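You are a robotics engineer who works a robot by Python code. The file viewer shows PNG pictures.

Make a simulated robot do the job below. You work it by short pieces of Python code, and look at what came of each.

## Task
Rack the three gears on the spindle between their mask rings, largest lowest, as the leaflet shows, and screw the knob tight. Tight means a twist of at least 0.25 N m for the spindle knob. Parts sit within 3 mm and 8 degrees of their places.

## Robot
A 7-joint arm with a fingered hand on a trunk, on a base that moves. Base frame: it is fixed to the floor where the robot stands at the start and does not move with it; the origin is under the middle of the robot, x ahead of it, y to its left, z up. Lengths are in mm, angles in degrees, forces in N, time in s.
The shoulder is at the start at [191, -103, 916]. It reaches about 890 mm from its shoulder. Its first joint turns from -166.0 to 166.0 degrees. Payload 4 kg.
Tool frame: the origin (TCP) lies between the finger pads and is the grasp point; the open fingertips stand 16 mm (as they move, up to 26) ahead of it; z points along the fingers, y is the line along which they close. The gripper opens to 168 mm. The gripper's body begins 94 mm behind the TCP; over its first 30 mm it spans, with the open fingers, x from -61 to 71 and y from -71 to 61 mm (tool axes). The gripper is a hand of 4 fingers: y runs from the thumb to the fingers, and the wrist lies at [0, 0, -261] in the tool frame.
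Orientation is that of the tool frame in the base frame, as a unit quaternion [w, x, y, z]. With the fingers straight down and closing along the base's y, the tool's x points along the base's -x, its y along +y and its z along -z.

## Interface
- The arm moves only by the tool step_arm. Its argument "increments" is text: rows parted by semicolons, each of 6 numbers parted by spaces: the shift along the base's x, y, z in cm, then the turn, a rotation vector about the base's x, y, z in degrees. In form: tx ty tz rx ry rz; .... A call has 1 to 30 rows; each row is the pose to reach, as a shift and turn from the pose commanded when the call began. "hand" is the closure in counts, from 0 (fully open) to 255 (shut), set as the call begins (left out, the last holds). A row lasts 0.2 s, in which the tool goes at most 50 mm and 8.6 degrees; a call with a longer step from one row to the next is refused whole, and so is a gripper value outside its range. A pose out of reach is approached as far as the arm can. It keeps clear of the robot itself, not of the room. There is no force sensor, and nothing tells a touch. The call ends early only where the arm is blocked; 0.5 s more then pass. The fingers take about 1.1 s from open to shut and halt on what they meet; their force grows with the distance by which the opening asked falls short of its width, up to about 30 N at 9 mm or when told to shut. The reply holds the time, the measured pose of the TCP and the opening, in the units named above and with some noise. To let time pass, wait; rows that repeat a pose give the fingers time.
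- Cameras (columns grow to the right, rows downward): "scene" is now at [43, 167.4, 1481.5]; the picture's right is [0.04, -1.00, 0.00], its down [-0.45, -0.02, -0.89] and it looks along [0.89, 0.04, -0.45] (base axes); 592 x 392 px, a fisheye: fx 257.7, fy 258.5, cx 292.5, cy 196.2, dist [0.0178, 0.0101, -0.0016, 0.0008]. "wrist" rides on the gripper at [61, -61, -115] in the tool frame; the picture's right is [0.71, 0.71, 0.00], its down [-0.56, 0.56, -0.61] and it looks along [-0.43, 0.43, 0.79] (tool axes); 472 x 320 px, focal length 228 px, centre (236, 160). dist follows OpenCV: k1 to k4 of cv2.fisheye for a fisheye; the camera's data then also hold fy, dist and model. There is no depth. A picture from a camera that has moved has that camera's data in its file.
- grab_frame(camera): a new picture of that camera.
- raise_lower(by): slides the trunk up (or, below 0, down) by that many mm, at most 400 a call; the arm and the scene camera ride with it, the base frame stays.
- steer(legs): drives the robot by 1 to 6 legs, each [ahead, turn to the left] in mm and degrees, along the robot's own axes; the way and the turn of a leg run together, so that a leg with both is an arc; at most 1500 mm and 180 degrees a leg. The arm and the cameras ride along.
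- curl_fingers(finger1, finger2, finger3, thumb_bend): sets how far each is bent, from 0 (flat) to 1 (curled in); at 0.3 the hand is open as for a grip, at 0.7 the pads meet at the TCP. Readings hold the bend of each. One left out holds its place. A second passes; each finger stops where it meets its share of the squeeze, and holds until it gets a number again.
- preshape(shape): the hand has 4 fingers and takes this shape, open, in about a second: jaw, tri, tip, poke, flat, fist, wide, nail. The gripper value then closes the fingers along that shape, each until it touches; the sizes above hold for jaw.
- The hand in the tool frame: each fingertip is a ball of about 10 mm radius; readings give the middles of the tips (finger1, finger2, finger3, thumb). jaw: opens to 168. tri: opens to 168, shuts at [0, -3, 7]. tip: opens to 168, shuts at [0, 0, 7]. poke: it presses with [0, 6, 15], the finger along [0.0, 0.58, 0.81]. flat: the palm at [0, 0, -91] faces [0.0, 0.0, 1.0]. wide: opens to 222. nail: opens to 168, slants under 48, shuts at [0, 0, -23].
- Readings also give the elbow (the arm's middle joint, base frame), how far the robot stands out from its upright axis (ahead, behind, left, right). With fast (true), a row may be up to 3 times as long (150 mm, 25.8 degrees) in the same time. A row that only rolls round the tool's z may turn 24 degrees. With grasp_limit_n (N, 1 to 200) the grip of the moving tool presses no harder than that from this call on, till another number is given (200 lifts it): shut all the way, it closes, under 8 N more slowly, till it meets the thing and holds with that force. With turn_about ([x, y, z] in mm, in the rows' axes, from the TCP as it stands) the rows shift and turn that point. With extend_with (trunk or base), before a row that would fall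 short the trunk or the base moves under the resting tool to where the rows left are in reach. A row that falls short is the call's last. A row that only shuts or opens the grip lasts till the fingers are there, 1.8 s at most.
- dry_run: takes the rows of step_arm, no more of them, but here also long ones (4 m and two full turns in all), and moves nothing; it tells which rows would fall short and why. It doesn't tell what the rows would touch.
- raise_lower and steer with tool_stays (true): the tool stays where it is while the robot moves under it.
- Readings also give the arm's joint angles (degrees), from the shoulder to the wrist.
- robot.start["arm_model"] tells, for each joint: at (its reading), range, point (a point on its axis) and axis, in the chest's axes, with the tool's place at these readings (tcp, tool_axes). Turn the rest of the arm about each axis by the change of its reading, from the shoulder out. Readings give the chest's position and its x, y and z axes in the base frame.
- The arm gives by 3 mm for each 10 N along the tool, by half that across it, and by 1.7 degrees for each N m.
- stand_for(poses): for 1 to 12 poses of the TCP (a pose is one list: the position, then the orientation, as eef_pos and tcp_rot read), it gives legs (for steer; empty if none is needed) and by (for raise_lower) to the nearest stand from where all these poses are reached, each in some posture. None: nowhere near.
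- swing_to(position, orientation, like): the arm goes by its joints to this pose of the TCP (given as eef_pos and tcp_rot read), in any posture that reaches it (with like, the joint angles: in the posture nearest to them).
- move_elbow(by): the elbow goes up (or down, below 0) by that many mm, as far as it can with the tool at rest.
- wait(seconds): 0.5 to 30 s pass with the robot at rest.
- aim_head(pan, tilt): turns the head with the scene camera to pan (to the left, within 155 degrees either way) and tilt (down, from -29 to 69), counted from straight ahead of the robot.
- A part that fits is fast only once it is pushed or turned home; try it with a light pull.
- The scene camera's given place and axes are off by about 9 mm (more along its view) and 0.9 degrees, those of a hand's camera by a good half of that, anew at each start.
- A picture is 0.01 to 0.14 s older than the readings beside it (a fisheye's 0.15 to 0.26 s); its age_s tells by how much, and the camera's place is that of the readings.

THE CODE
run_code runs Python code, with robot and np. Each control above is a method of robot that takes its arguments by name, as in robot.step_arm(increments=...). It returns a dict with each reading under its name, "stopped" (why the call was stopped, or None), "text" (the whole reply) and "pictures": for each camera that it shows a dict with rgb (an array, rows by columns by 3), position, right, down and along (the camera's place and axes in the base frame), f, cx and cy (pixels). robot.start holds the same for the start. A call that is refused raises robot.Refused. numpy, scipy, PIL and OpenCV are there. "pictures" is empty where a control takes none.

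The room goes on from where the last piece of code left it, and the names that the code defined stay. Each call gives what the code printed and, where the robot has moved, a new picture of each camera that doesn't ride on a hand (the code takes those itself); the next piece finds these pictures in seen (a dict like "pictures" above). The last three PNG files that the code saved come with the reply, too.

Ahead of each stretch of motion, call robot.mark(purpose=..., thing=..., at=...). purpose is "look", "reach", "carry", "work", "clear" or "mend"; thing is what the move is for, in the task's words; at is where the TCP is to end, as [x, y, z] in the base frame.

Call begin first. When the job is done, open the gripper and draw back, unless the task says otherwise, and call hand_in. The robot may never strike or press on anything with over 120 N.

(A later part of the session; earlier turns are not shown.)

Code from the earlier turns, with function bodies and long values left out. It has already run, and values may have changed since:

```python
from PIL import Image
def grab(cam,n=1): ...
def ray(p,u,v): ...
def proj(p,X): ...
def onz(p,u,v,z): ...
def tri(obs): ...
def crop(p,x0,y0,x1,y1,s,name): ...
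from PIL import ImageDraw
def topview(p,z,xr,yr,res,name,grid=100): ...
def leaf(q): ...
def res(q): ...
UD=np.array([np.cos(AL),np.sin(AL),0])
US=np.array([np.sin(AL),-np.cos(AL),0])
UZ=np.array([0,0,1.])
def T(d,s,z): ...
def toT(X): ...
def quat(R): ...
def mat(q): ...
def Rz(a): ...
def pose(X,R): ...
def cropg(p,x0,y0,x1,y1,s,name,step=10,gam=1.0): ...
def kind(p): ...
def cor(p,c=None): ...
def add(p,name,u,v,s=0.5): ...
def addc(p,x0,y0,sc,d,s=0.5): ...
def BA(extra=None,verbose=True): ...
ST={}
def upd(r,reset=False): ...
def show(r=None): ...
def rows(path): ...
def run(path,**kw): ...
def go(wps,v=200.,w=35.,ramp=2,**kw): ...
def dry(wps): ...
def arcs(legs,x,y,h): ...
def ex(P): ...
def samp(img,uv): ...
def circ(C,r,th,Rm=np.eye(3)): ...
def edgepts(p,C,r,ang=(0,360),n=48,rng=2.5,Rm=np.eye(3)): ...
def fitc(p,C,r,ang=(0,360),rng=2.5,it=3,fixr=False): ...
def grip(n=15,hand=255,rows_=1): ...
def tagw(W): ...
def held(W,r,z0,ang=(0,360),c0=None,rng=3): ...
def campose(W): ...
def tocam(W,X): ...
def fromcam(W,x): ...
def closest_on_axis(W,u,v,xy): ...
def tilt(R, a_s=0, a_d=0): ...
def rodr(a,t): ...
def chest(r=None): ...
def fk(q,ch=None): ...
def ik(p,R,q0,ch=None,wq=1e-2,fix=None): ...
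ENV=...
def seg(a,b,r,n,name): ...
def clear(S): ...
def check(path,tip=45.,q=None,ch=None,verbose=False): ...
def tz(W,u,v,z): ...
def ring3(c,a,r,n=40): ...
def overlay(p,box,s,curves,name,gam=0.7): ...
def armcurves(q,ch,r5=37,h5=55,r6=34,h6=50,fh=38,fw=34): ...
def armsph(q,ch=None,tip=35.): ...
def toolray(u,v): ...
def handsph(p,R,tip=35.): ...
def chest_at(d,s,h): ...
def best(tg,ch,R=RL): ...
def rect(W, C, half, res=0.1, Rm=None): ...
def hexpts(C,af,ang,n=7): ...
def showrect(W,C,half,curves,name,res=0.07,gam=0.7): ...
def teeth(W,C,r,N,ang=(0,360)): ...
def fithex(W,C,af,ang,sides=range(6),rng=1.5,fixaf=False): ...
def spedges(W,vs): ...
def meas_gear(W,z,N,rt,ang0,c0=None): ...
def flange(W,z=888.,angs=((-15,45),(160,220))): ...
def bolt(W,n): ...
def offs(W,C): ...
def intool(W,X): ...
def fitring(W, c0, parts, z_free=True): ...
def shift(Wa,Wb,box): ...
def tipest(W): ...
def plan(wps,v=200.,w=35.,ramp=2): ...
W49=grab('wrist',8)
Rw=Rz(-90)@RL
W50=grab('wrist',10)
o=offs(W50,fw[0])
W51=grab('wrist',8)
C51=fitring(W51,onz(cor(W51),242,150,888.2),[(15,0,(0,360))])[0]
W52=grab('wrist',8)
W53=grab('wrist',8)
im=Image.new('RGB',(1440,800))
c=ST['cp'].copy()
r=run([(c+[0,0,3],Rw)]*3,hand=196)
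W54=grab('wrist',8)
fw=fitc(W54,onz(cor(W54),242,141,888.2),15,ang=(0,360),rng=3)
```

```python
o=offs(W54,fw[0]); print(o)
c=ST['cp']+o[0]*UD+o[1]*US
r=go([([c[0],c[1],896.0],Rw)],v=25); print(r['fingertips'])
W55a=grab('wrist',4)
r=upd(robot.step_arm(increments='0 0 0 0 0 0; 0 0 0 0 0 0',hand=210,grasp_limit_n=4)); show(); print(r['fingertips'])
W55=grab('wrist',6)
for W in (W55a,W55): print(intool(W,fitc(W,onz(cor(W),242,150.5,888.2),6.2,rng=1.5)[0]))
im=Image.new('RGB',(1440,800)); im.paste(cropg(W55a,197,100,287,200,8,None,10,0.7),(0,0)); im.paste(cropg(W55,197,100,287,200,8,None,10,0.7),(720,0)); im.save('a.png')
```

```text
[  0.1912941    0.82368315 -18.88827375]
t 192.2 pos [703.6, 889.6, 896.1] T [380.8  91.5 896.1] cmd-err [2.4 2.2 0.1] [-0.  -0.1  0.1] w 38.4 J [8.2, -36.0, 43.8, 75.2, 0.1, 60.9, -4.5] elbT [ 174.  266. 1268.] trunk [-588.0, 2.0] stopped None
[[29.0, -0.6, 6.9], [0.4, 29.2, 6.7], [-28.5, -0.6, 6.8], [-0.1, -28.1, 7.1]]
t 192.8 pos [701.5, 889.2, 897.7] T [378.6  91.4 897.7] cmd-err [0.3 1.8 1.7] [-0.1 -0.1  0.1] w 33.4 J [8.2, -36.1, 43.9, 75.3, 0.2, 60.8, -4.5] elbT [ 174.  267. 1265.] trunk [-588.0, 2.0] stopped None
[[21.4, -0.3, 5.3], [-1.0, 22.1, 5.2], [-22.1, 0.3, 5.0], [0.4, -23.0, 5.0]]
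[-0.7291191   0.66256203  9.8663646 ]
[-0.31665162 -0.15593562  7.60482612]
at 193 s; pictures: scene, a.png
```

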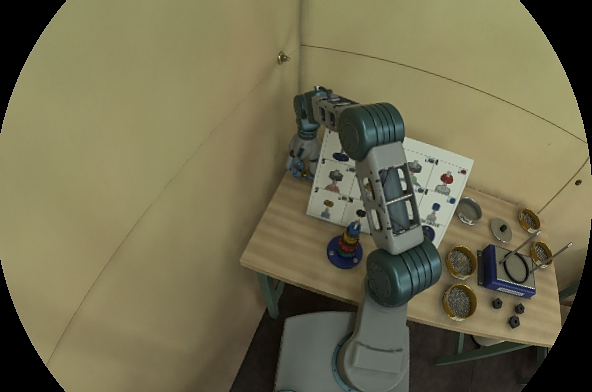

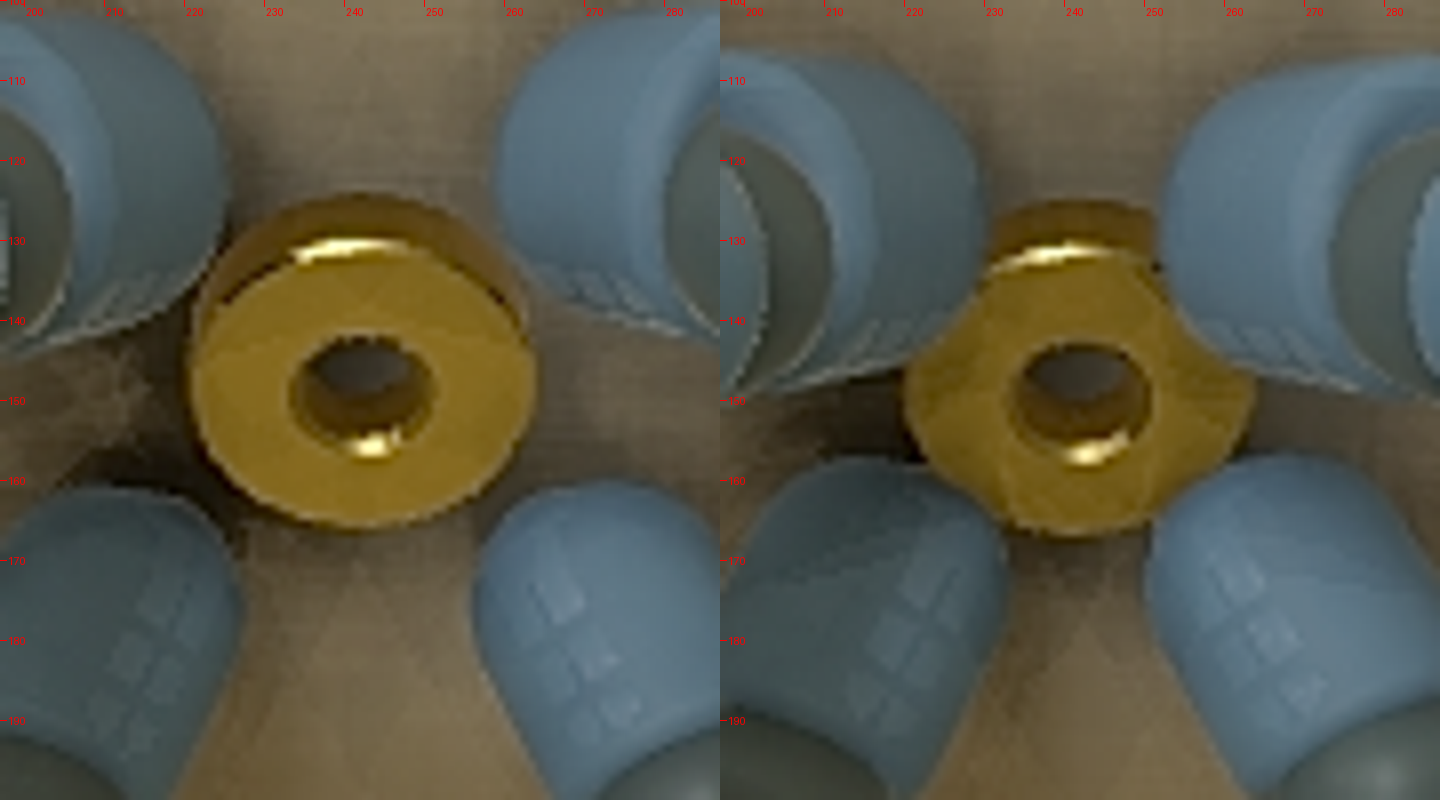

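```python
c=ST['cp'].copy()
r=run([(c+[0,0,8],Rw),(c+[0,0,10],Rw)]); print(r['fingertips'])
W56=grab('wrist',6)
cropg(W56,197,100,287,200,8,'a.png',10,0.7)
```

```text
t 193.7 pos [702.0, 888.7, 906.3] T [379.   92.  906.3] cmd-err [0.8 1.3 0.3] [-0.1 -0.1  0.1] w 31.1 J [7.9, -35.8, 43.0, 74.8, 0.2, 62.2, -4.6] elbT [ 174.  267. 1270.] trunk [-588.0, 2.0] stopped None
[[19.5, -0.2, 4.5], [-0.1, 19.6, 4.2], [-21.0, 0.3, 4.8], [0.4, -23.0, 5.0]]
at 194 s; pictures: scene, a.png
```

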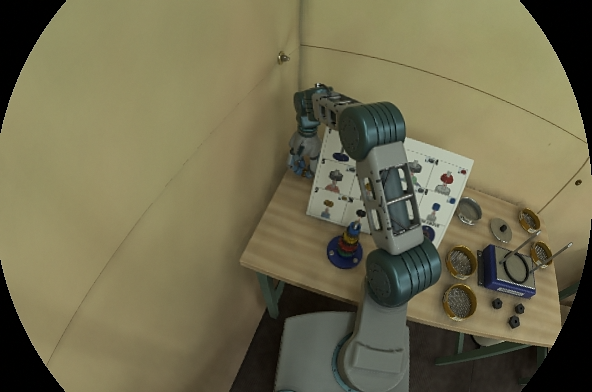

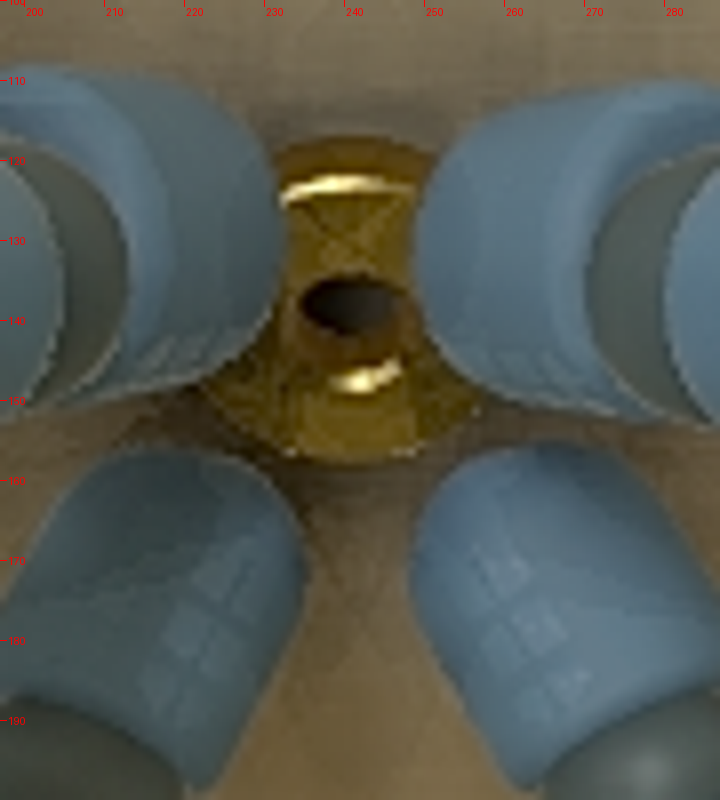

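```python
import inspect, os, glob
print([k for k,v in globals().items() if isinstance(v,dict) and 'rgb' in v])
print(sorted(glob.glob('*.png'),key=os.path.getmtime)[-30:], os.getcwd())
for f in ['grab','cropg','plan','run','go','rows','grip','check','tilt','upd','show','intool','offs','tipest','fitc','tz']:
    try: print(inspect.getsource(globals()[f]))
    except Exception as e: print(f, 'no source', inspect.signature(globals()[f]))
print(ST['r']['text'])
W=grab('wrist',4)
from PIL import Image
Image.fromarray(W['rgb'].astype(np.uint8)).resize((1416,960),Image.LANCZOS).save('w.png')
```

```text
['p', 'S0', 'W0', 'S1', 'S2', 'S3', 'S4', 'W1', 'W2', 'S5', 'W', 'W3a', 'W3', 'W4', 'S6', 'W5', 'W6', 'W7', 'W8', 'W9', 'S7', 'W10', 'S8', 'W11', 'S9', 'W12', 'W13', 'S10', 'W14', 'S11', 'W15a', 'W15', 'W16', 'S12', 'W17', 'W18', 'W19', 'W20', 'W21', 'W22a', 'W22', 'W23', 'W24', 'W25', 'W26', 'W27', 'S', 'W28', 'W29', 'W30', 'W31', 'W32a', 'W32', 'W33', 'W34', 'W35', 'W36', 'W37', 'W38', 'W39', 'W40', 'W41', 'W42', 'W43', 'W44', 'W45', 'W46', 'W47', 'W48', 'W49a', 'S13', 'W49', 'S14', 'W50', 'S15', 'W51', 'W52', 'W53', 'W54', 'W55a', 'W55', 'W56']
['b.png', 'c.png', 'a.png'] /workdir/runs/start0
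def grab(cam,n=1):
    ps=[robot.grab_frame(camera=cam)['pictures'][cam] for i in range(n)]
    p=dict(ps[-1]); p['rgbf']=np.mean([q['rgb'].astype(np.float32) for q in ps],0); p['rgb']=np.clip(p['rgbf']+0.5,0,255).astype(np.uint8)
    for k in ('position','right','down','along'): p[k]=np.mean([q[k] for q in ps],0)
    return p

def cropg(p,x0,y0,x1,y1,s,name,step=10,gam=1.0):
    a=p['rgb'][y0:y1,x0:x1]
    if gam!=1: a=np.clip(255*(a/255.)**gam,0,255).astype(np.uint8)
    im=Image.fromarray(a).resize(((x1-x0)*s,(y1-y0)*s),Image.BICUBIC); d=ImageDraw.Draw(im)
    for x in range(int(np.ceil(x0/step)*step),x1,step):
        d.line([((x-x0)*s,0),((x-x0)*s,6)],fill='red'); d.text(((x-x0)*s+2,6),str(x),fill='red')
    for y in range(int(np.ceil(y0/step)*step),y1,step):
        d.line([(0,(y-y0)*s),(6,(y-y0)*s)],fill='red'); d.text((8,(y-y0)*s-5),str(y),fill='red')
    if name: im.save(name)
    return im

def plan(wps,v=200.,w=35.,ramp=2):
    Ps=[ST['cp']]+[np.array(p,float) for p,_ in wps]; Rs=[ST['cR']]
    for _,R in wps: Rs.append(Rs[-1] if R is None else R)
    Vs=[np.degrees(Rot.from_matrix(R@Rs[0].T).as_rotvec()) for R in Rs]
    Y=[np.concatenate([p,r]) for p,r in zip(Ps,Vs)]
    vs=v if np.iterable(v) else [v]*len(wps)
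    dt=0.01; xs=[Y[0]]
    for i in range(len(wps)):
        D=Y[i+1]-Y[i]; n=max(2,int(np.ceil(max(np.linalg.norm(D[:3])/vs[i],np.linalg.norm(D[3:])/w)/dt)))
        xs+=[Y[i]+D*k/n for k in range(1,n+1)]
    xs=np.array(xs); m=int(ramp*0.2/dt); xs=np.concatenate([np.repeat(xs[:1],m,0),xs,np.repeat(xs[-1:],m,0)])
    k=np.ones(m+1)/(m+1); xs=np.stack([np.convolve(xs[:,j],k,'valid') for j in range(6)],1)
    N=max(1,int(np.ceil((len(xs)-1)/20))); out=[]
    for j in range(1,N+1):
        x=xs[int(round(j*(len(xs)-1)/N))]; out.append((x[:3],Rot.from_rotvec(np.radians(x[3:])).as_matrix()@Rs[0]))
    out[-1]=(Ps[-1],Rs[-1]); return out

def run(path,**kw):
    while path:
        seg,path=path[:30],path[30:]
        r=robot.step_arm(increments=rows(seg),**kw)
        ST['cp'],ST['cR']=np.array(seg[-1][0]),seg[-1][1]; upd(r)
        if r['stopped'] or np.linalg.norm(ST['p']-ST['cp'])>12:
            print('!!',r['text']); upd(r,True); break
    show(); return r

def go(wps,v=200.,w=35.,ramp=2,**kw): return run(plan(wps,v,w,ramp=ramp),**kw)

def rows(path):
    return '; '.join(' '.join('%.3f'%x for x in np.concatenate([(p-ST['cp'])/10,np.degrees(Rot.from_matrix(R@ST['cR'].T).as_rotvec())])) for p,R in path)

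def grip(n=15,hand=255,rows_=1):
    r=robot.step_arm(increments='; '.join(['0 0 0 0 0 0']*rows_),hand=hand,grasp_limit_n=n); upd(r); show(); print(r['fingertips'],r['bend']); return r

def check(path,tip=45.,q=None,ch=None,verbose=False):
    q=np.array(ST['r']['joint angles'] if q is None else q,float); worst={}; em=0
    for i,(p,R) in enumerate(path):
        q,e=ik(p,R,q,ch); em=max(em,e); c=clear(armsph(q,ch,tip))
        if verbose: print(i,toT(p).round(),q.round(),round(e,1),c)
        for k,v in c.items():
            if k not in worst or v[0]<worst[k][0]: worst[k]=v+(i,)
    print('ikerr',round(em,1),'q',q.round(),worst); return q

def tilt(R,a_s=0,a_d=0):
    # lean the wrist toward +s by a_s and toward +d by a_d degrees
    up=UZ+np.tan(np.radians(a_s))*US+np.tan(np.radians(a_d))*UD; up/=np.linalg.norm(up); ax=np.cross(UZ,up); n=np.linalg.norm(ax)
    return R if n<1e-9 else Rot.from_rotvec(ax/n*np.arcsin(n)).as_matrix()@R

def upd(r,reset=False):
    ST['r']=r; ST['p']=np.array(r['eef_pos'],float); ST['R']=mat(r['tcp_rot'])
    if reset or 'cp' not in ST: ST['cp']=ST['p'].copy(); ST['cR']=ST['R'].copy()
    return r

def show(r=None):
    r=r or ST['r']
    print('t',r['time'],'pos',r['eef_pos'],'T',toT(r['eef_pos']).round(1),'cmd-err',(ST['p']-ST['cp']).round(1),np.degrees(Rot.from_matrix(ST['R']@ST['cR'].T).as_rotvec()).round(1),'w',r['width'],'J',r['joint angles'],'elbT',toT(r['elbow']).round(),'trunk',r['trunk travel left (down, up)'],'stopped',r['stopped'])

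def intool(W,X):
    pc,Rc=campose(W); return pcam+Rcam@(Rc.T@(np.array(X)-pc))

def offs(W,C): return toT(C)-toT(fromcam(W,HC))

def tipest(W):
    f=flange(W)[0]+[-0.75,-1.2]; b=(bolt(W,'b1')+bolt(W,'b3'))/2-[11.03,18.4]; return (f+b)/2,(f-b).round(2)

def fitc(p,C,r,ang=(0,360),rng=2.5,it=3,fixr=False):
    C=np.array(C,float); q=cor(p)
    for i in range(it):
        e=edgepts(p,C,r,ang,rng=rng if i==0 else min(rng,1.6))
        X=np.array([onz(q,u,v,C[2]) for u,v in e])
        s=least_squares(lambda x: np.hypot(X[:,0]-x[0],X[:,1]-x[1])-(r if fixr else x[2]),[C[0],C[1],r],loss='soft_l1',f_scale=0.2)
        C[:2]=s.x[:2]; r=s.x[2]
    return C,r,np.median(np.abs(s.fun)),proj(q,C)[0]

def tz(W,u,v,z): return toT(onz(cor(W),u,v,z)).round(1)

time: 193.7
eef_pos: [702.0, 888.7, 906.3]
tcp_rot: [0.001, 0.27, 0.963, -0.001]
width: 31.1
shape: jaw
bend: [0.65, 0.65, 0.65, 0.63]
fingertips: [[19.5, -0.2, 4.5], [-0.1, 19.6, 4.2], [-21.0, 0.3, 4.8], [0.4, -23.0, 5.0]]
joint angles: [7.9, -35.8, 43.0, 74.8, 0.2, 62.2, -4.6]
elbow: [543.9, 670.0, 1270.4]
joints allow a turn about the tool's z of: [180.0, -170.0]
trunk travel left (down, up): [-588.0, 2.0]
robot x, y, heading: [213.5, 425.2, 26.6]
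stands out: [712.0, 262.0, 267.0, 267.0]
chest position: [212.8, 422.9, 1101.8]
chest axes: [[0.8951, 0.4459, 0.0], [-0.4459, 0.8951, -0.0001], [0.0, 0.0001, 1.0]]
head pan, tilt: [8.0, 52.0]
at 194 s; pictures: w.png
```

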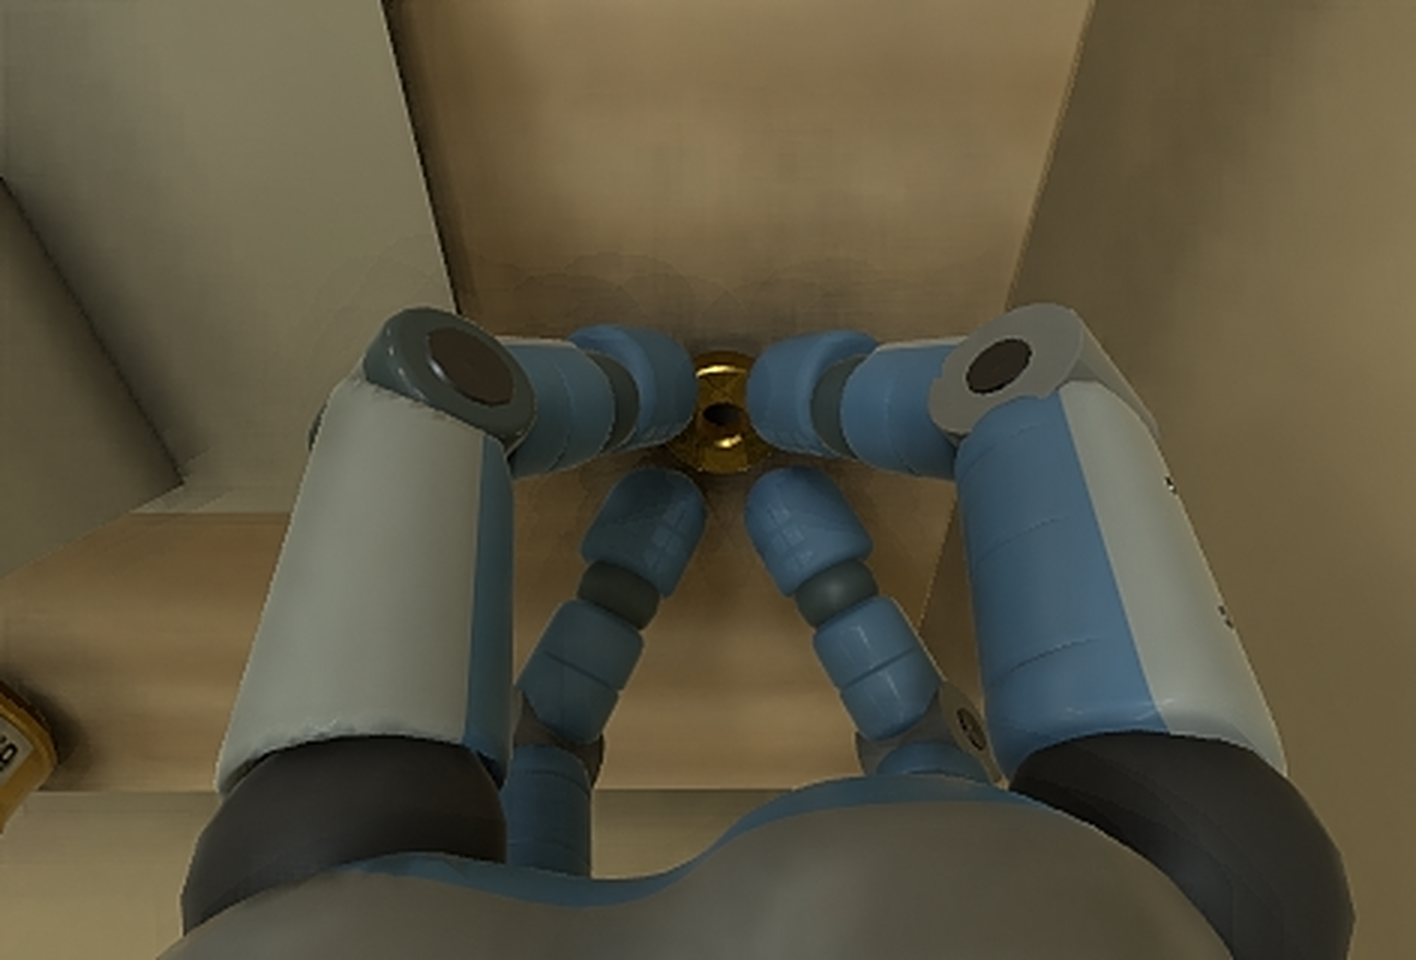

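```python
names=['W48','W49a','W49','W50','W51','W52','W53','W54','W55a','W55','W56']
im=Image.new('RGB',(472*3,320*4))
for i,n in enumerate(names):
    a=Image.fromarray(np.clip(255*(globals()[n]['rgb']/255.)**0.7,0,255).astype(np.uint8)); ImageDraw.Draw(a).text((5,5),n,fill='red'); im.paste(a,((i%3)*472,(i//3)*320))
im.save('a.png')
print(ENV.keys() if isinstance(ENV,dict) else type(ENV))
```

```text
dict_keys(['wall_s', 'wall_d', 'leaf', 'leaf_s', 'posts', 'table'])
at 194 s; pictures: a.png
```

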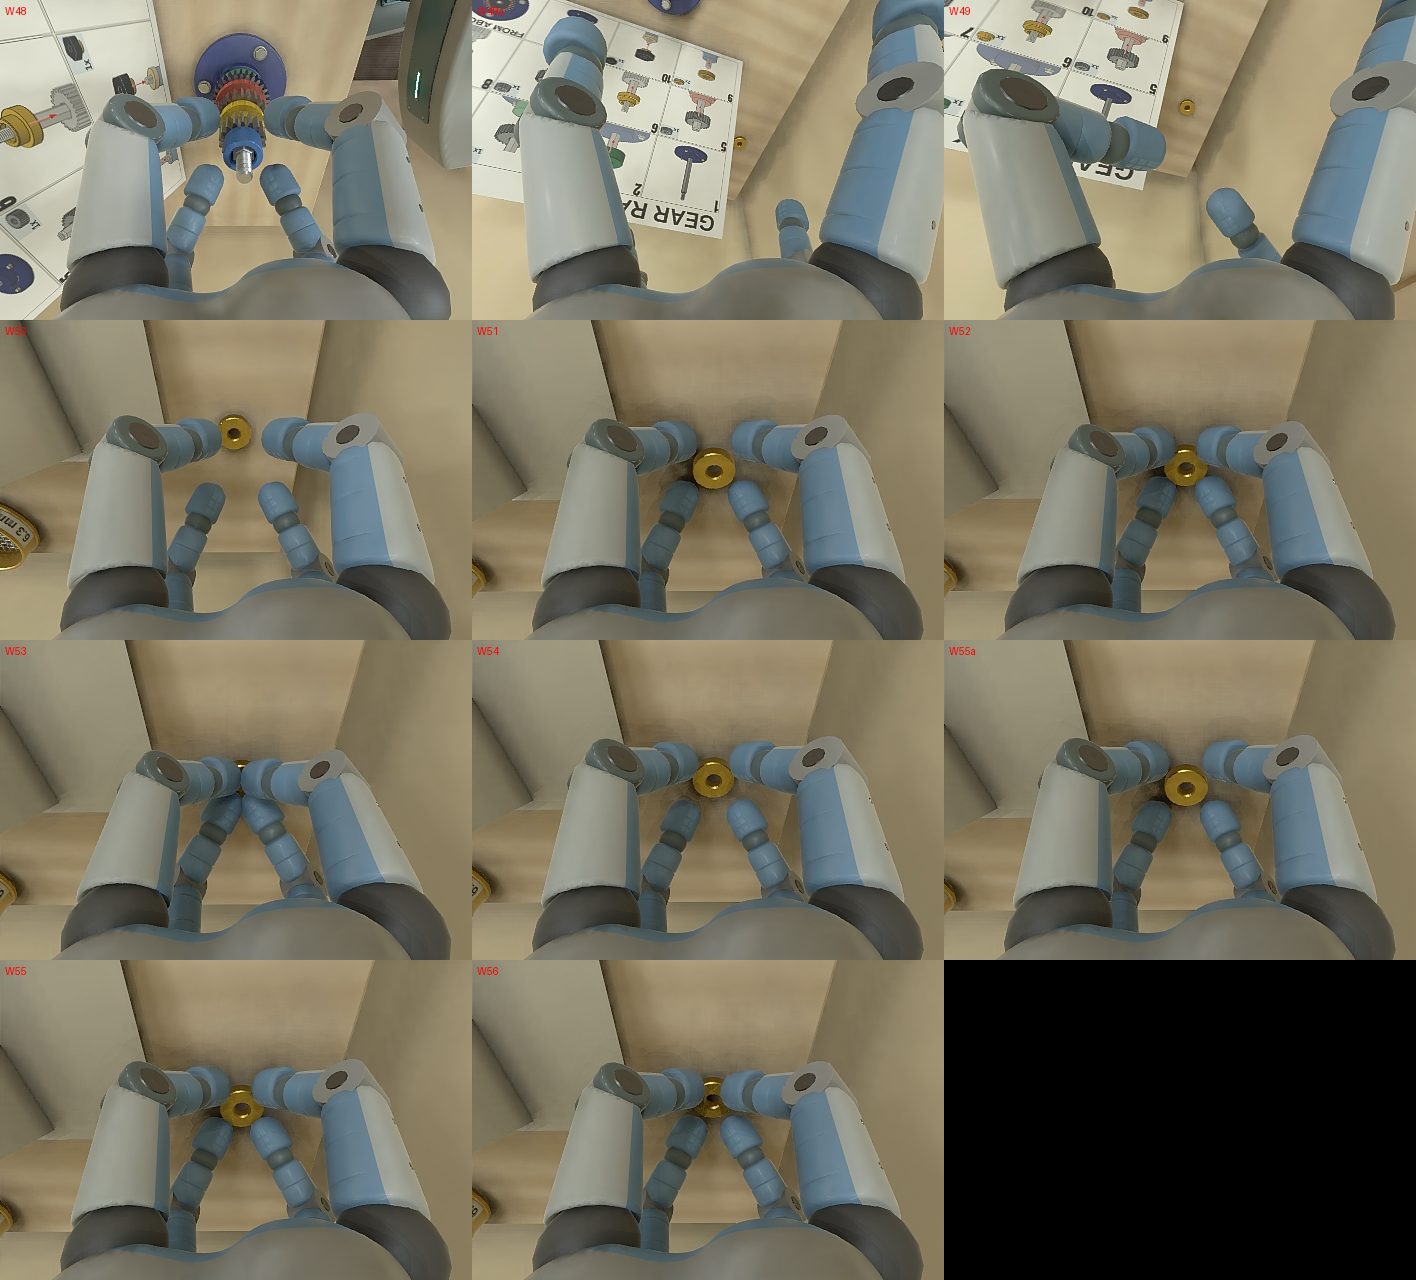

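```python
cropg(W49,80,70,340,290,5,'a.png',step=20,gam=0.7)
a=cropg(W52,170,85,310,225,5,None,step=20,gam=0.7); b=cropg(W55,170,85,310,225,5,None,step=20,gam=0.7)
im=Image.new('RGB',(1400,700)); im.paste(a,(0,0)); im.paste(b,(700,0)); im.save('b.png')
print(ENV)
S=grab('scene',4); cropg(S,100,40,420,330,4,'c.png',step=20,gam=0.8)
```

```text
{'wall_s': 0.0, 'wall_d': 600.0, 'leaf': [(218, 882), (368, 1145)], 'leaf_s': (150, 571), 'posts': [(208, 785, 1128), (205, 923, 1128)], 'table': 880.0}
at 194 s; pictures: a.png, b.png, c.png
```

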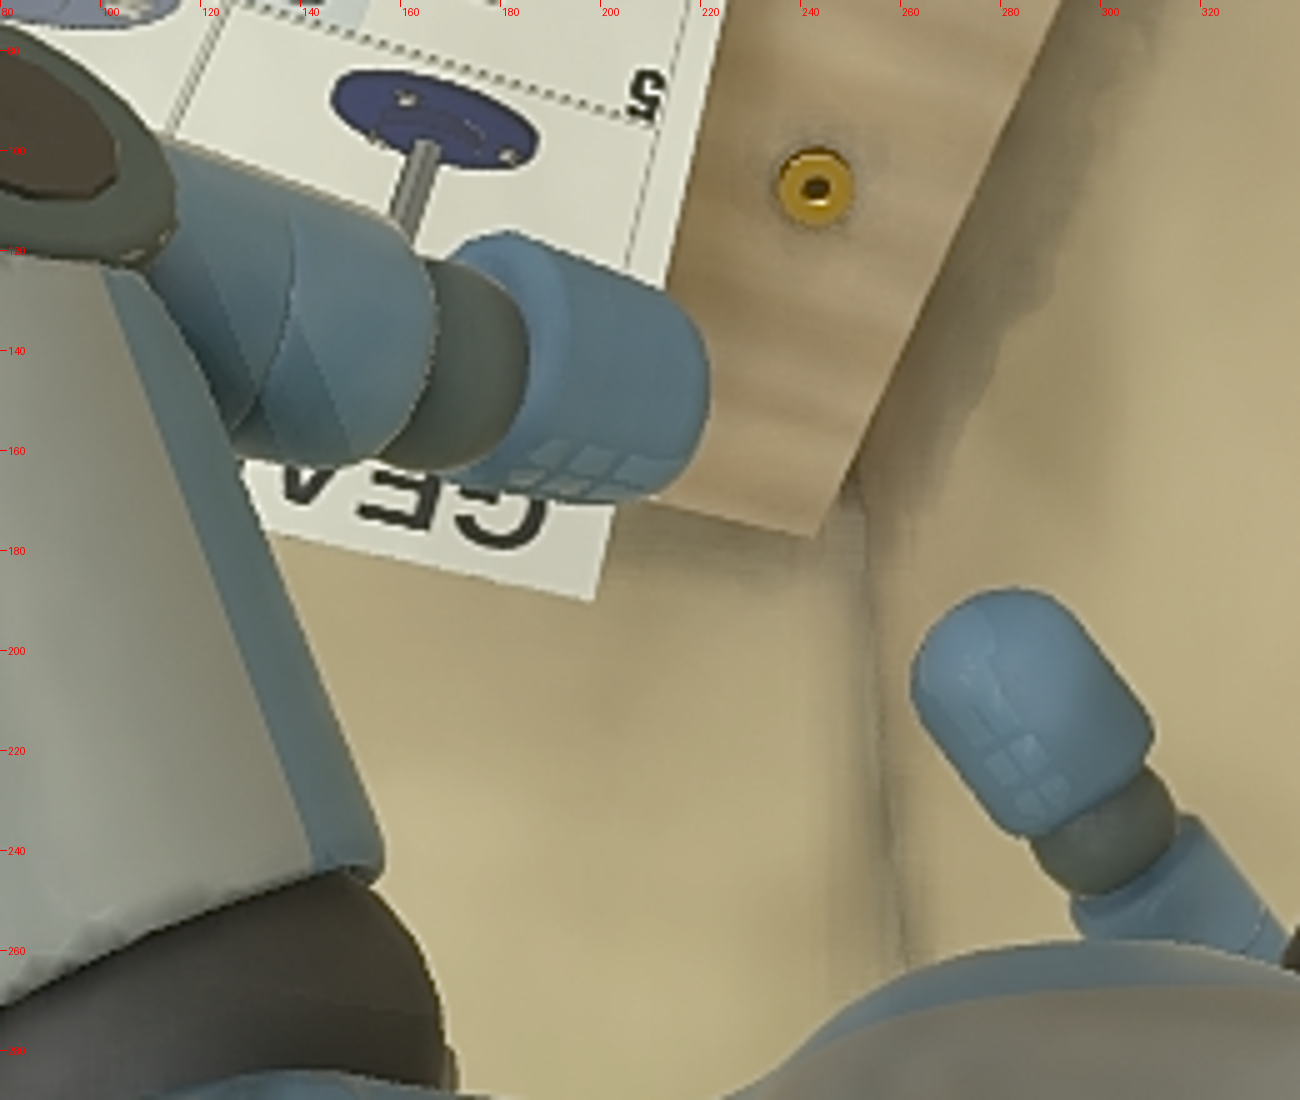

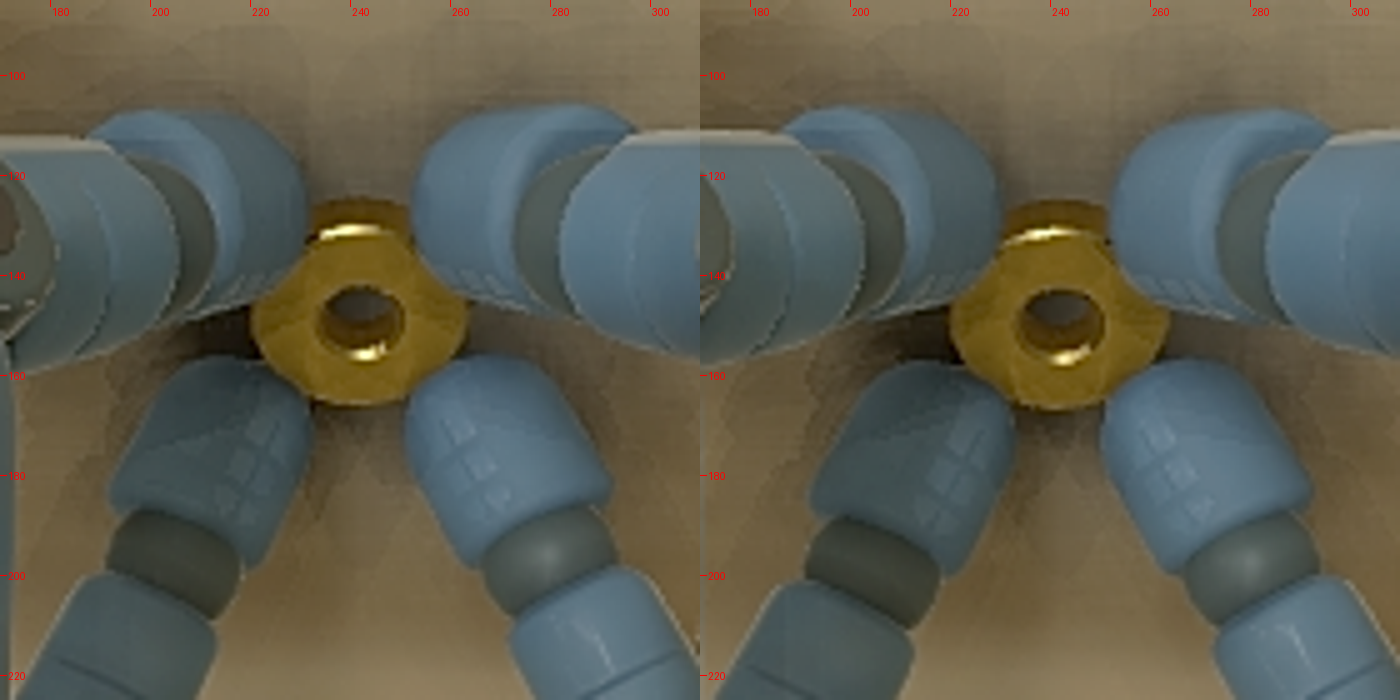

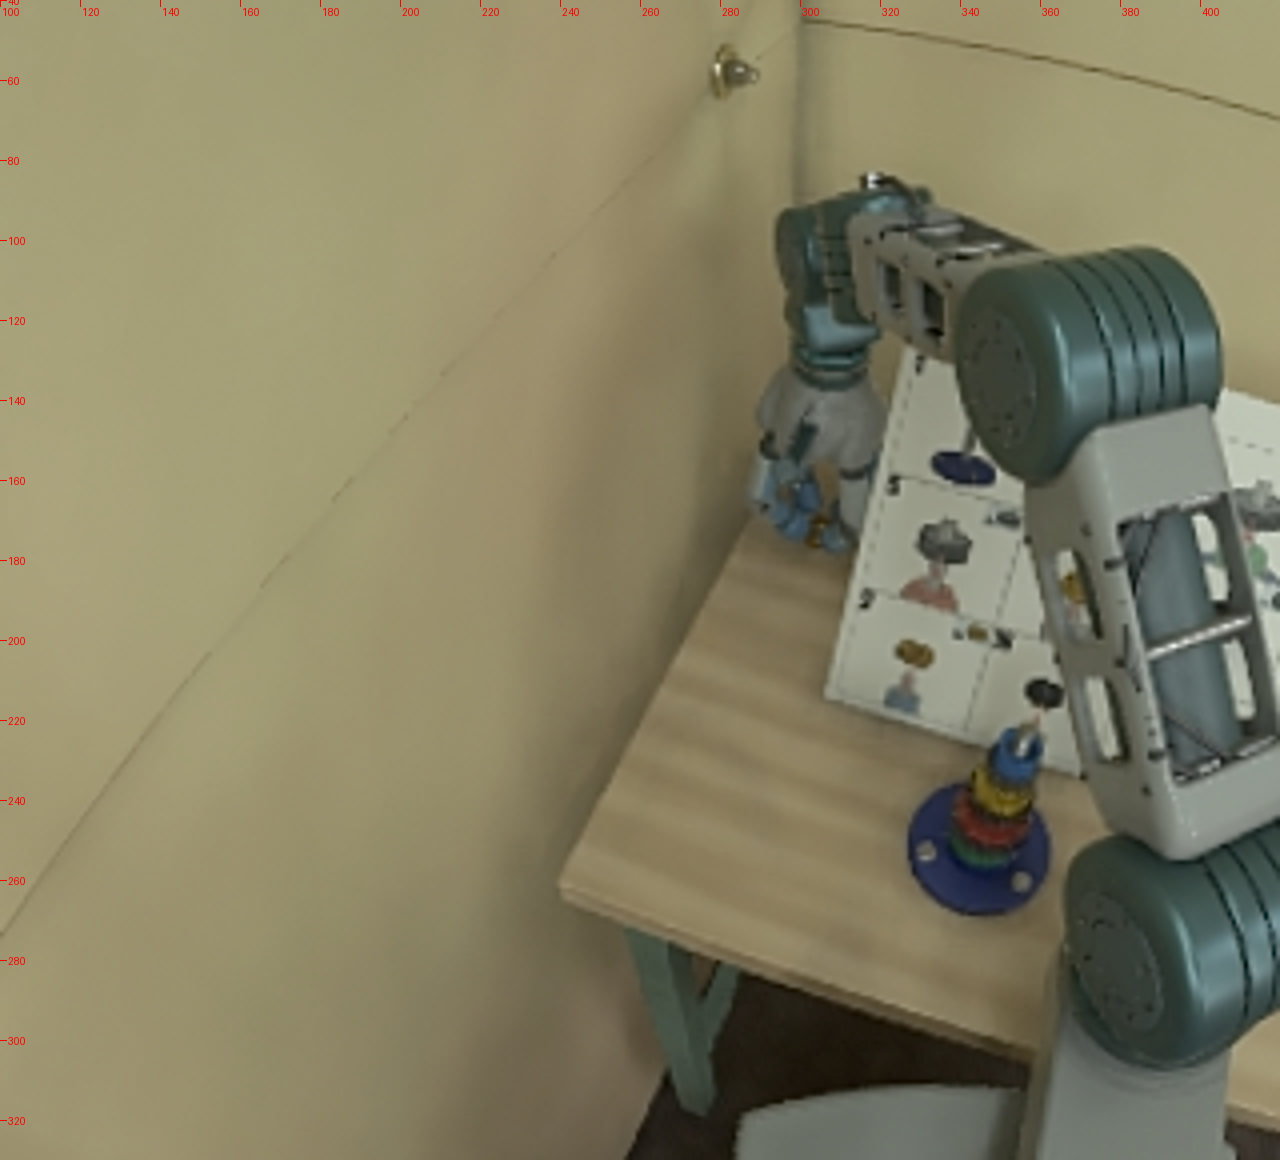

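```python
W57=W
C,r_,res,px=fitc(W57,onz(cor(W57),240,138.3,888.2),6.0,rng=1.5)
print('bore',toT(C).round(1),r_,res,px,'offs',offs(W57,C).round(1),'cmd',toT(ST['cp']).round(1))
print(tz(W57,240,138.3,888.2))
Rn=Rz(45)@Rw
print('x',[round(float(Rn[:,0]@u),2) for u in (UD,US,UZ)],'y',[round(float(Rn[:,1]@u),2) for u in (UD,US,UZ)])
wps=[(T(377.5,89.5,898.7),None),(T(350,78,898.7),None),(T(215,78,898.7),None),(T(75,130,898.7),Rn)]
path=plan(wps,v=[30,60,120,120],w=35)
print(len(path)); q=check(path,27,verbose=True)
# front edge from the scene picture
for u,v in [(240,261),(280,275),(320,289.5),(350,300)]: print(tz(S,u,v,880.3))
```

```text
bore [375.2  92.6 888.2] 6.263181708895909 0.4185834796610566 [239.79104376 139.76570348] offs [ -1.9   2.  -18.2] cmd [378.   93.1 906. ]
[373.9  92.4 888.2]
x [-1.0, 0.0, 0.0] y [-0.0, -1.0, 0.0]
18
0 [378.  92. 905.] [  8. -36.  43.  75.  -0.  62.  -4.] 0.0 {'lwall': (35, 'finger'), 'bwall': (164, 'finger'), 'table': (8, 'tip'), 'leaf': (15, 'j6'), 'post': (380, 'upper'), 'spindle': (97, 'upper')}
1 [377.  90. 901.] [  8. -36.  43.  75.  -0.  61.  -4.] 0.0 {'lwall': (33, 'finger'), 'bwall': (166, 'finger'), 'table': (5, 'tip'), 'leaf': (14, 'j6'), 'post': (381, 'upper'), 'spindle': (97, 'upper')}
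2 [370.  87. 899.] [  8. -37.  43.  76.  -0.  61.  -3.] 0.0 {'lwall': (29, 'finger'), 'bwall': (172, 'finger'), 'table': (2, 'tip'), 'leaf': (14, 'j6'), 'post': (381, 'upper'), 'spindle': (97, 'upper')}
3 [360.  82. 899.] [  8. -38.  42.  78.  -0.  60.  -2.] 0.0 {'lwall': (24, 'finger'), 'bwall': (182, 'finger'), 'table': (2, 'tip'), 'leaf': (18, 'j6'), 'post': (381, 'upper'), 'spindle': (99, 'upper')}
4 [345.  79. 899.] [  8. -40.  40.  81.  -0.  58.  -0.] 0.0 {'lwall': (21, 'finger'), 'bwall': (197, 'finger'), 'table': (2, 'tip'), 'leaf': (23, 'palm'), 'post': (380, 'upper'), 'spindle': (102, 'upper')}
5 [324.  78. 899.] [  9. -43.  38.  86.  -0.  56.   2.] 0.0 {'lwall': (20, 'finger'), 'bwall': (219, 'finger'), 'table': (2, 'tip'), 'leaf': (18, 'palm'), 'post': (378, 'upper'), 'spindle': (105, 'upper')}
6 [300.  78. 899.] [  9. -46.  35.  91.  -0.  54.   4.] 0.0 {'lwall': (20, 'finger'), 'bwall': (242, 'finger'), 'table': (2, 'tip'), 'leaf': (12, 'finger'), 'post': (376, 'upper'), 'spindle': (109, 'upper')}
7 [276.  78. 899.] [ 10. -49.  32.  96.  -0.  52.   7.] 0.0 {'lwall': (20, 'finger'), 'bwall': (266, 'finger'), 'table': (2, 'tip'), 'leaf': (17, 'finger'), 'post': (375, 'upper'), 'spindle': (113, 'upper')}
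8 [252.  78. 899.] [ 10. -52.  29. 100.  -0.  51.  10.] 0.0 {'lwall': (20, 'finger'), 'bwall': (290, 'finger'), 'table': (2, 'tip'), 'leaf': (21, 'palm'), 'post': (375, 'upper'), 'spindle': (115, 'upper')}
9 [228.  78. 899.] [ 10. -55.  27. 104.  -0.  49.  12.] 0.0 {'lwall': (20, 'finger'), 'bwall': (314, 'finger'), 'table': (2, 'tip'), 'leaf': (17, 'finger'), 'post': (375, 'upper'), 'spindle': (118, 'upper')}
10 [205.  82. 899.] [ 11. -58.  24. 108.  -0.  48.  12.] 0.0 {'lwall': (22, 'finger'), 'bwall': (334, 'finger'), 'table': (2, 'tip'), 'leaf': (11, 'finger'), 'post': (373, 'upper'), 'spindle': (121, 'upper')}
11 [184.  90. 899.] [ 11. -62.  22. 112.  -0.  46.   8.] 0.0 {'lwall': (25, 'finger'), 'bwall': (352, 'finger'), 'table': (2, 'tip'), 'leaf': (13, 'finger'), 'post': (371, 'upper'), 'spindle': (125, 'upper')}
12 [162.  98. 899.] [ 12. -65.  19. 116.  -0.  45.   4.] 0.0 {'lwall': (29, 'finger'), 'bwall': (369, 'finger'), 'table': (2, 'tip'), 'leaf': (23, 'finger'), 'post': (369, 'upper'), 'spindle': (121, 'finger')}
13 [140. 106. 899.] [ 13. -69.  17. 120.  -0.  44.  -0.] 0.0 {'lwall': (34, 'finger'), 'bwall': (388, 'finger'), 'table': (2, 'tip'), 'leaf': (36, 'finger'), 'post': (367, 'upper'), 'spindle': (111, 'finger')}
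14 [118. 114. 899.] [ 13. -72.  14. 123.  -0.  42.  -4.] 0.0 {'lwall': (40, 'finger'), 'bwall': (408, 'finger'), 'table': (2, 'tip'), 'leaf': (51, 'finger'), 'post': (366, 'upper'), 'spindle': (103, 'finger')}
15 [ 97. 122. 899.] [ 13. -76.  12. 127.  -0.  41.  -8.] 0.0 {'lwall': (46, 'finger'), 'bwall': (428, 'finger'), 'table': (2, 'tip'), 'leaf': (68, 'finger'), 'post': (366, 'upper'), 'spindle': (98, 'finger')}
16 [ 81. 128. 899.] [ 13. -78.  10. 129.  -0.  41. -10.] 0.0 {'lwall': (52, 'finger'), 'bwall': (444, 'finger'), 'table': (2, 'tip'), 'leaf': (81, 'finger'), 'post': (366, 'upper'), 'spindle': (97, 'finger')}
17 [ 75. 130. 899.] [ 13. -79.  10. 130.  -0.  40. -11.] 0.0 {'lwall': (54, 'finger'), 'bwall': (449, 'finger'), 'table': (2, 'tip'), 'leaf': (86, 'finger'), 'post': (366, 'upper'), 'spindle': (97, 'finger')}
ikerr 0.0 q [ 13. -79.  10. 130.  -0.  40. -11.] {'lwall': (20, 'finger', 5), 'bwall': (164, 'finger', 0), 'table': (2, 'tip', 2), 'leaf': (11, 'finger', 10), 'post': (366, 'upper', 14), 'spindle': (97, 'upper', 0)}
[  5.7  29.2 880.3]
[  8.6 148.  880.3]
[  6.4 261.3 880.3]
[  3.4 345.1 880.3]
at 194 s; pictures: none, as the robot has not moved
```

```python
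robot.mark(purpose='mend',thing='brass washer',at=T(75,130,898.7).round().tolist())
r=go([(T(376.5,94.3,898.7),None)],v=30,hand=194); print(r['fingertips'])
W58=grab('wrist',2)
r=go([(T(345,78,898.7),None)],v=50,hand=203); print(r['fingertips'])
W59=grab('wrist',2)
a=cropg(W58,150,70,330,230,4,None,step=20,gam=0.7); b=cropg(W59,150,70,330,230,4,None,step=20,gam=0.7)
im=Image.new('RGB',(1440,640)); im.paste(a,(0,0)); im.paste(b,(720,0)); im.save('b.png')
```

```text
t 195.2 pos [700.6, 887.5, 899.7] T [377.4  92.8 899.7] cmd-err [0.5 1.6 1. ] [-0.  -0.1  0.1] w 39.0 J [8.3, -36.3, 43.2, 76.0, 0.2, 60.8, -4.4] elbT [ 175.  267. 1269.] trunk [-588.0, 2.0] stopped None
[[28.9, 0.6, 6.6], [-0.5, 29.1, 6.6], [-28.9, -0.5, 6.6], [-0.3, -28.8, 7.0]]
t 196.9 pos [666.6, 895.3, 898.2] T [346.1  77.3 898.2] cmd-err [ 0.9  1.  -0.5] [-0.1 -0.1  0.1] w 34.8 J [7.7, -39.5, 40.4, 81.0, 0.2, 58.5, -0.5] elbT [ 158.  259. 1280.] trunk [-588.0, 2.0] stopped None
[[26.5, -0.2, 7.4], [0.3, 27.2, 5.9], [-26.4, -0.4, 7.2], [-0.3, -27.2, 7.2]]
at 197 s; pictures: scene, b.png
```

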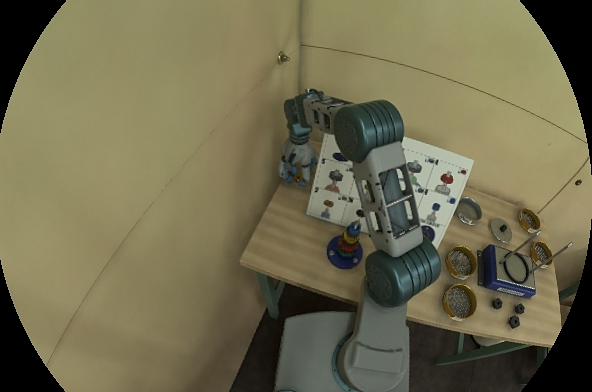

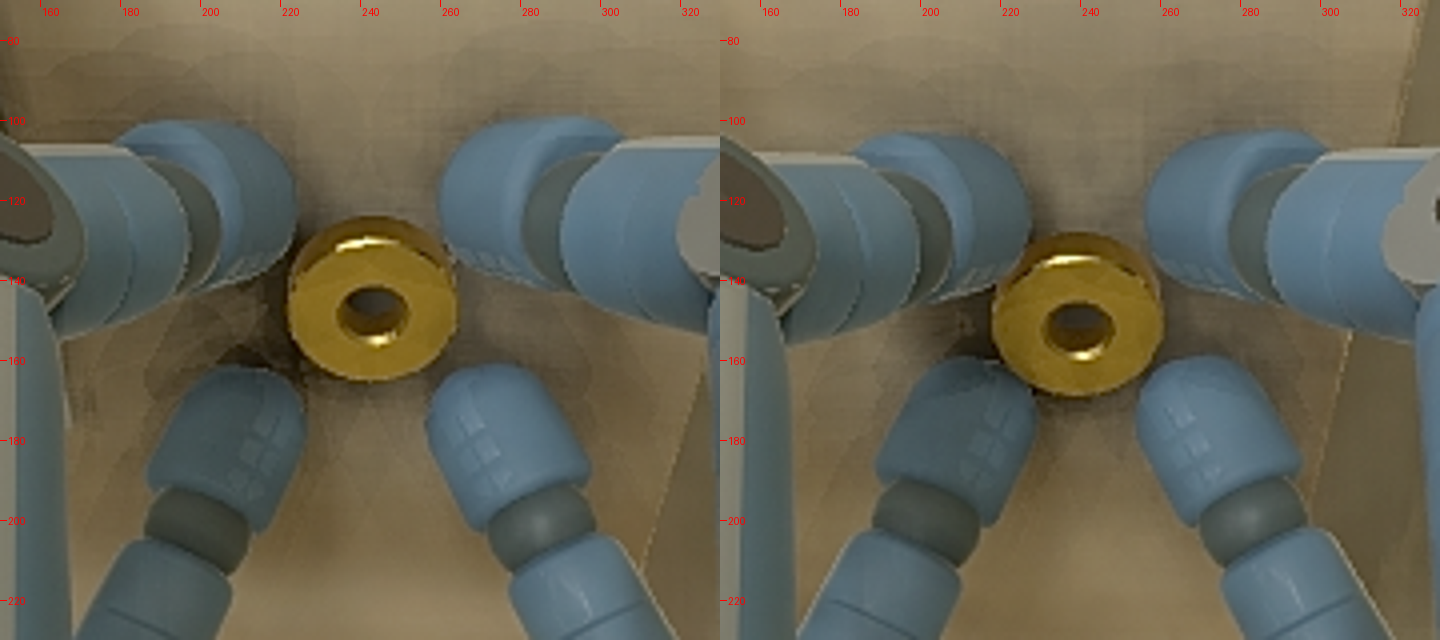

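```python
wps=[(T(195,77,898.7),None),(T(72,130,898.7),Rn)]
path=plan(wps,v=[110,110],w=38); check(path,27)
r=run(path); print(r['fingertips'])
W60=grab('wrist',4)
cropg(W60,0,0,472,320,3,'a.png',step=20,gam=0.8)
```

```text
ikerr 0.0 q [ 13. -79.   9. 130.  -0.  40. -11.] {'lwall': (19, 'finger', 5), 'bwall': (203, 'finger', 0), 'table': (2, 'tip', 0), 'leaf': (13, 'finger', 2), 'post': (368, 'upper', 12), 'spindle': (98, 'finger', 14)}
t 200.2 pos [412.8, 780.6, 899.9] T [ 72.5 129.1 899.9] cmd-err [0.3 1.  1.2] [0.2 0.  0.2] w 34.4 J [10.7, -76.9, 8.0, 131.9, -0.2, 39.9, -11.0] elbT [  33.  343. 1357.] trunk [-588.0, 2.0] stopped None
[[26.5, -0.2, 7.4], [0.3, 27.2, 5.9], [-26.4, -0.4, 7.2], [-0.3, -27.2, 7.2]]
at 200 s; pictures: scene, a.png
```

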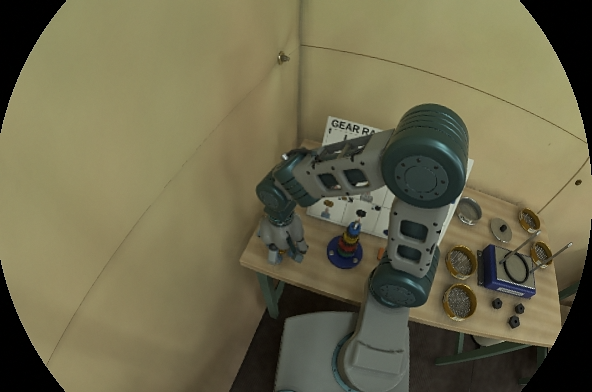

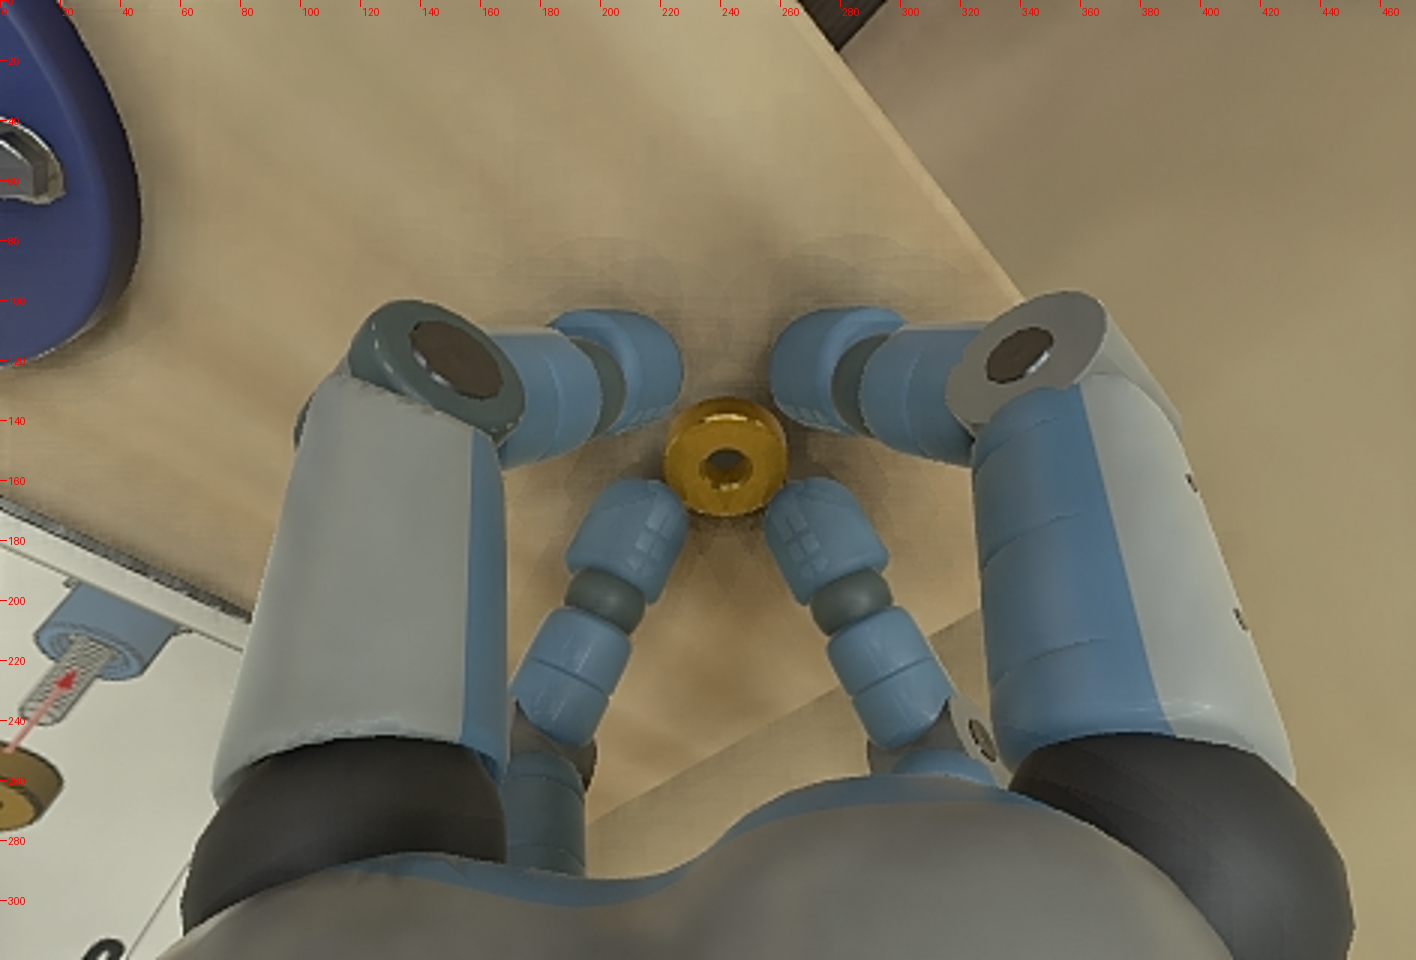

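```python
C,r_,res,px=fitc(W60,onz(cor(W60),241.5,155,888.2),14.6,ang=(0,360),rng=1.5)
print('washer',toT(C).round(1),r_,res,px,'offs',offs(W60,C).round(1),'cmd',toT(ST['cp']).round(1), tz(W60,241.5,155,888.2))
print('edge',[tz(W60,u,v,880.3) for u,v in [(267,2),(279,17),(310,58),(340,98)]])
Rnt=tilt(Rn,0,-6.5)
print(toT(T(0,0,0)+Rnt@np.array([123,0,-12]))-toT(T(0,0,0)), toT(T(0,0,0)+Rnt@np.array([-123,0,-12]))-toT(T(0,0,0)),toT(T(0,0,0)+Rnt@np.array([0,0,-22]))-toT(T(0,0,0)))
robot.mark(purpose='reach',thing='brass washer',at=T(76,127,869).round().tolist())
r=go([(T(75,128,921),Rnt)],v=60,w=20)
r=upd(robot.preshape(shape='nail')); show(); print(r['fingertips'])
W61=grab('wrist',4)
cropg(W61,0,0,472,320,3,'a.png',step=20,gam=0.8)
```

```text
washer [ 75.7 124.4 888.2] 15.05430929364149 0.2954087587723251 [242.28025289 156.14431086] offs [  5.4  -5.1 -10.7] cmd [ 72.  130.  898.7] [ 75.4 125.5 888.2]
edge [array([  2.8, 180.6, 880.3]), array([  2.6, 171.2, 880.3]), array([  2.8, 142.7, 880.3]), array([  3.1, 108.5, 880.3])]
[-1.23567777e+02  6.38640209e-14 -2.00113303e+00] [1.20850900e+02 1.78230920e-14 2.58468576e+01] [-2.49047070e+00  5.35397374e-14  2.18585808e+01]
t 201.3 pos [415.7, 784.6, 922.8] T [ 76.2 125.9 922.8] cmd-err [0.7 2.4 1.8] [-0.   0.3  0.1] w 34.8 J [7.9, -81.3, 3.0, 132.9, 8.6, 43.3, -9.8] elbT [  21.  353. 1360.] trunk [-588.0, 2.0] stopped None
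t 202.2 pos [415.7, 784.5, 922.6] T [ 76.2 126.  922.6] cmd-err [0.7 2.3 1.6] [-0.   0.3  0.1] w 166.8 J [7.8, -81.3, 3.0, 132.9, 8.6, 43.3, -9.8] elbT [  22.  352. 1360.] trunk [-588.0, 2.0] stopped None
[[114.2, 0.2, -4.7], [-0.2, 89.2, 7.6], [-115.6, 0.3, -5.1], [-0.4, -90.1, 8.0]]
at 202 s; pictures: scene, a.png
```

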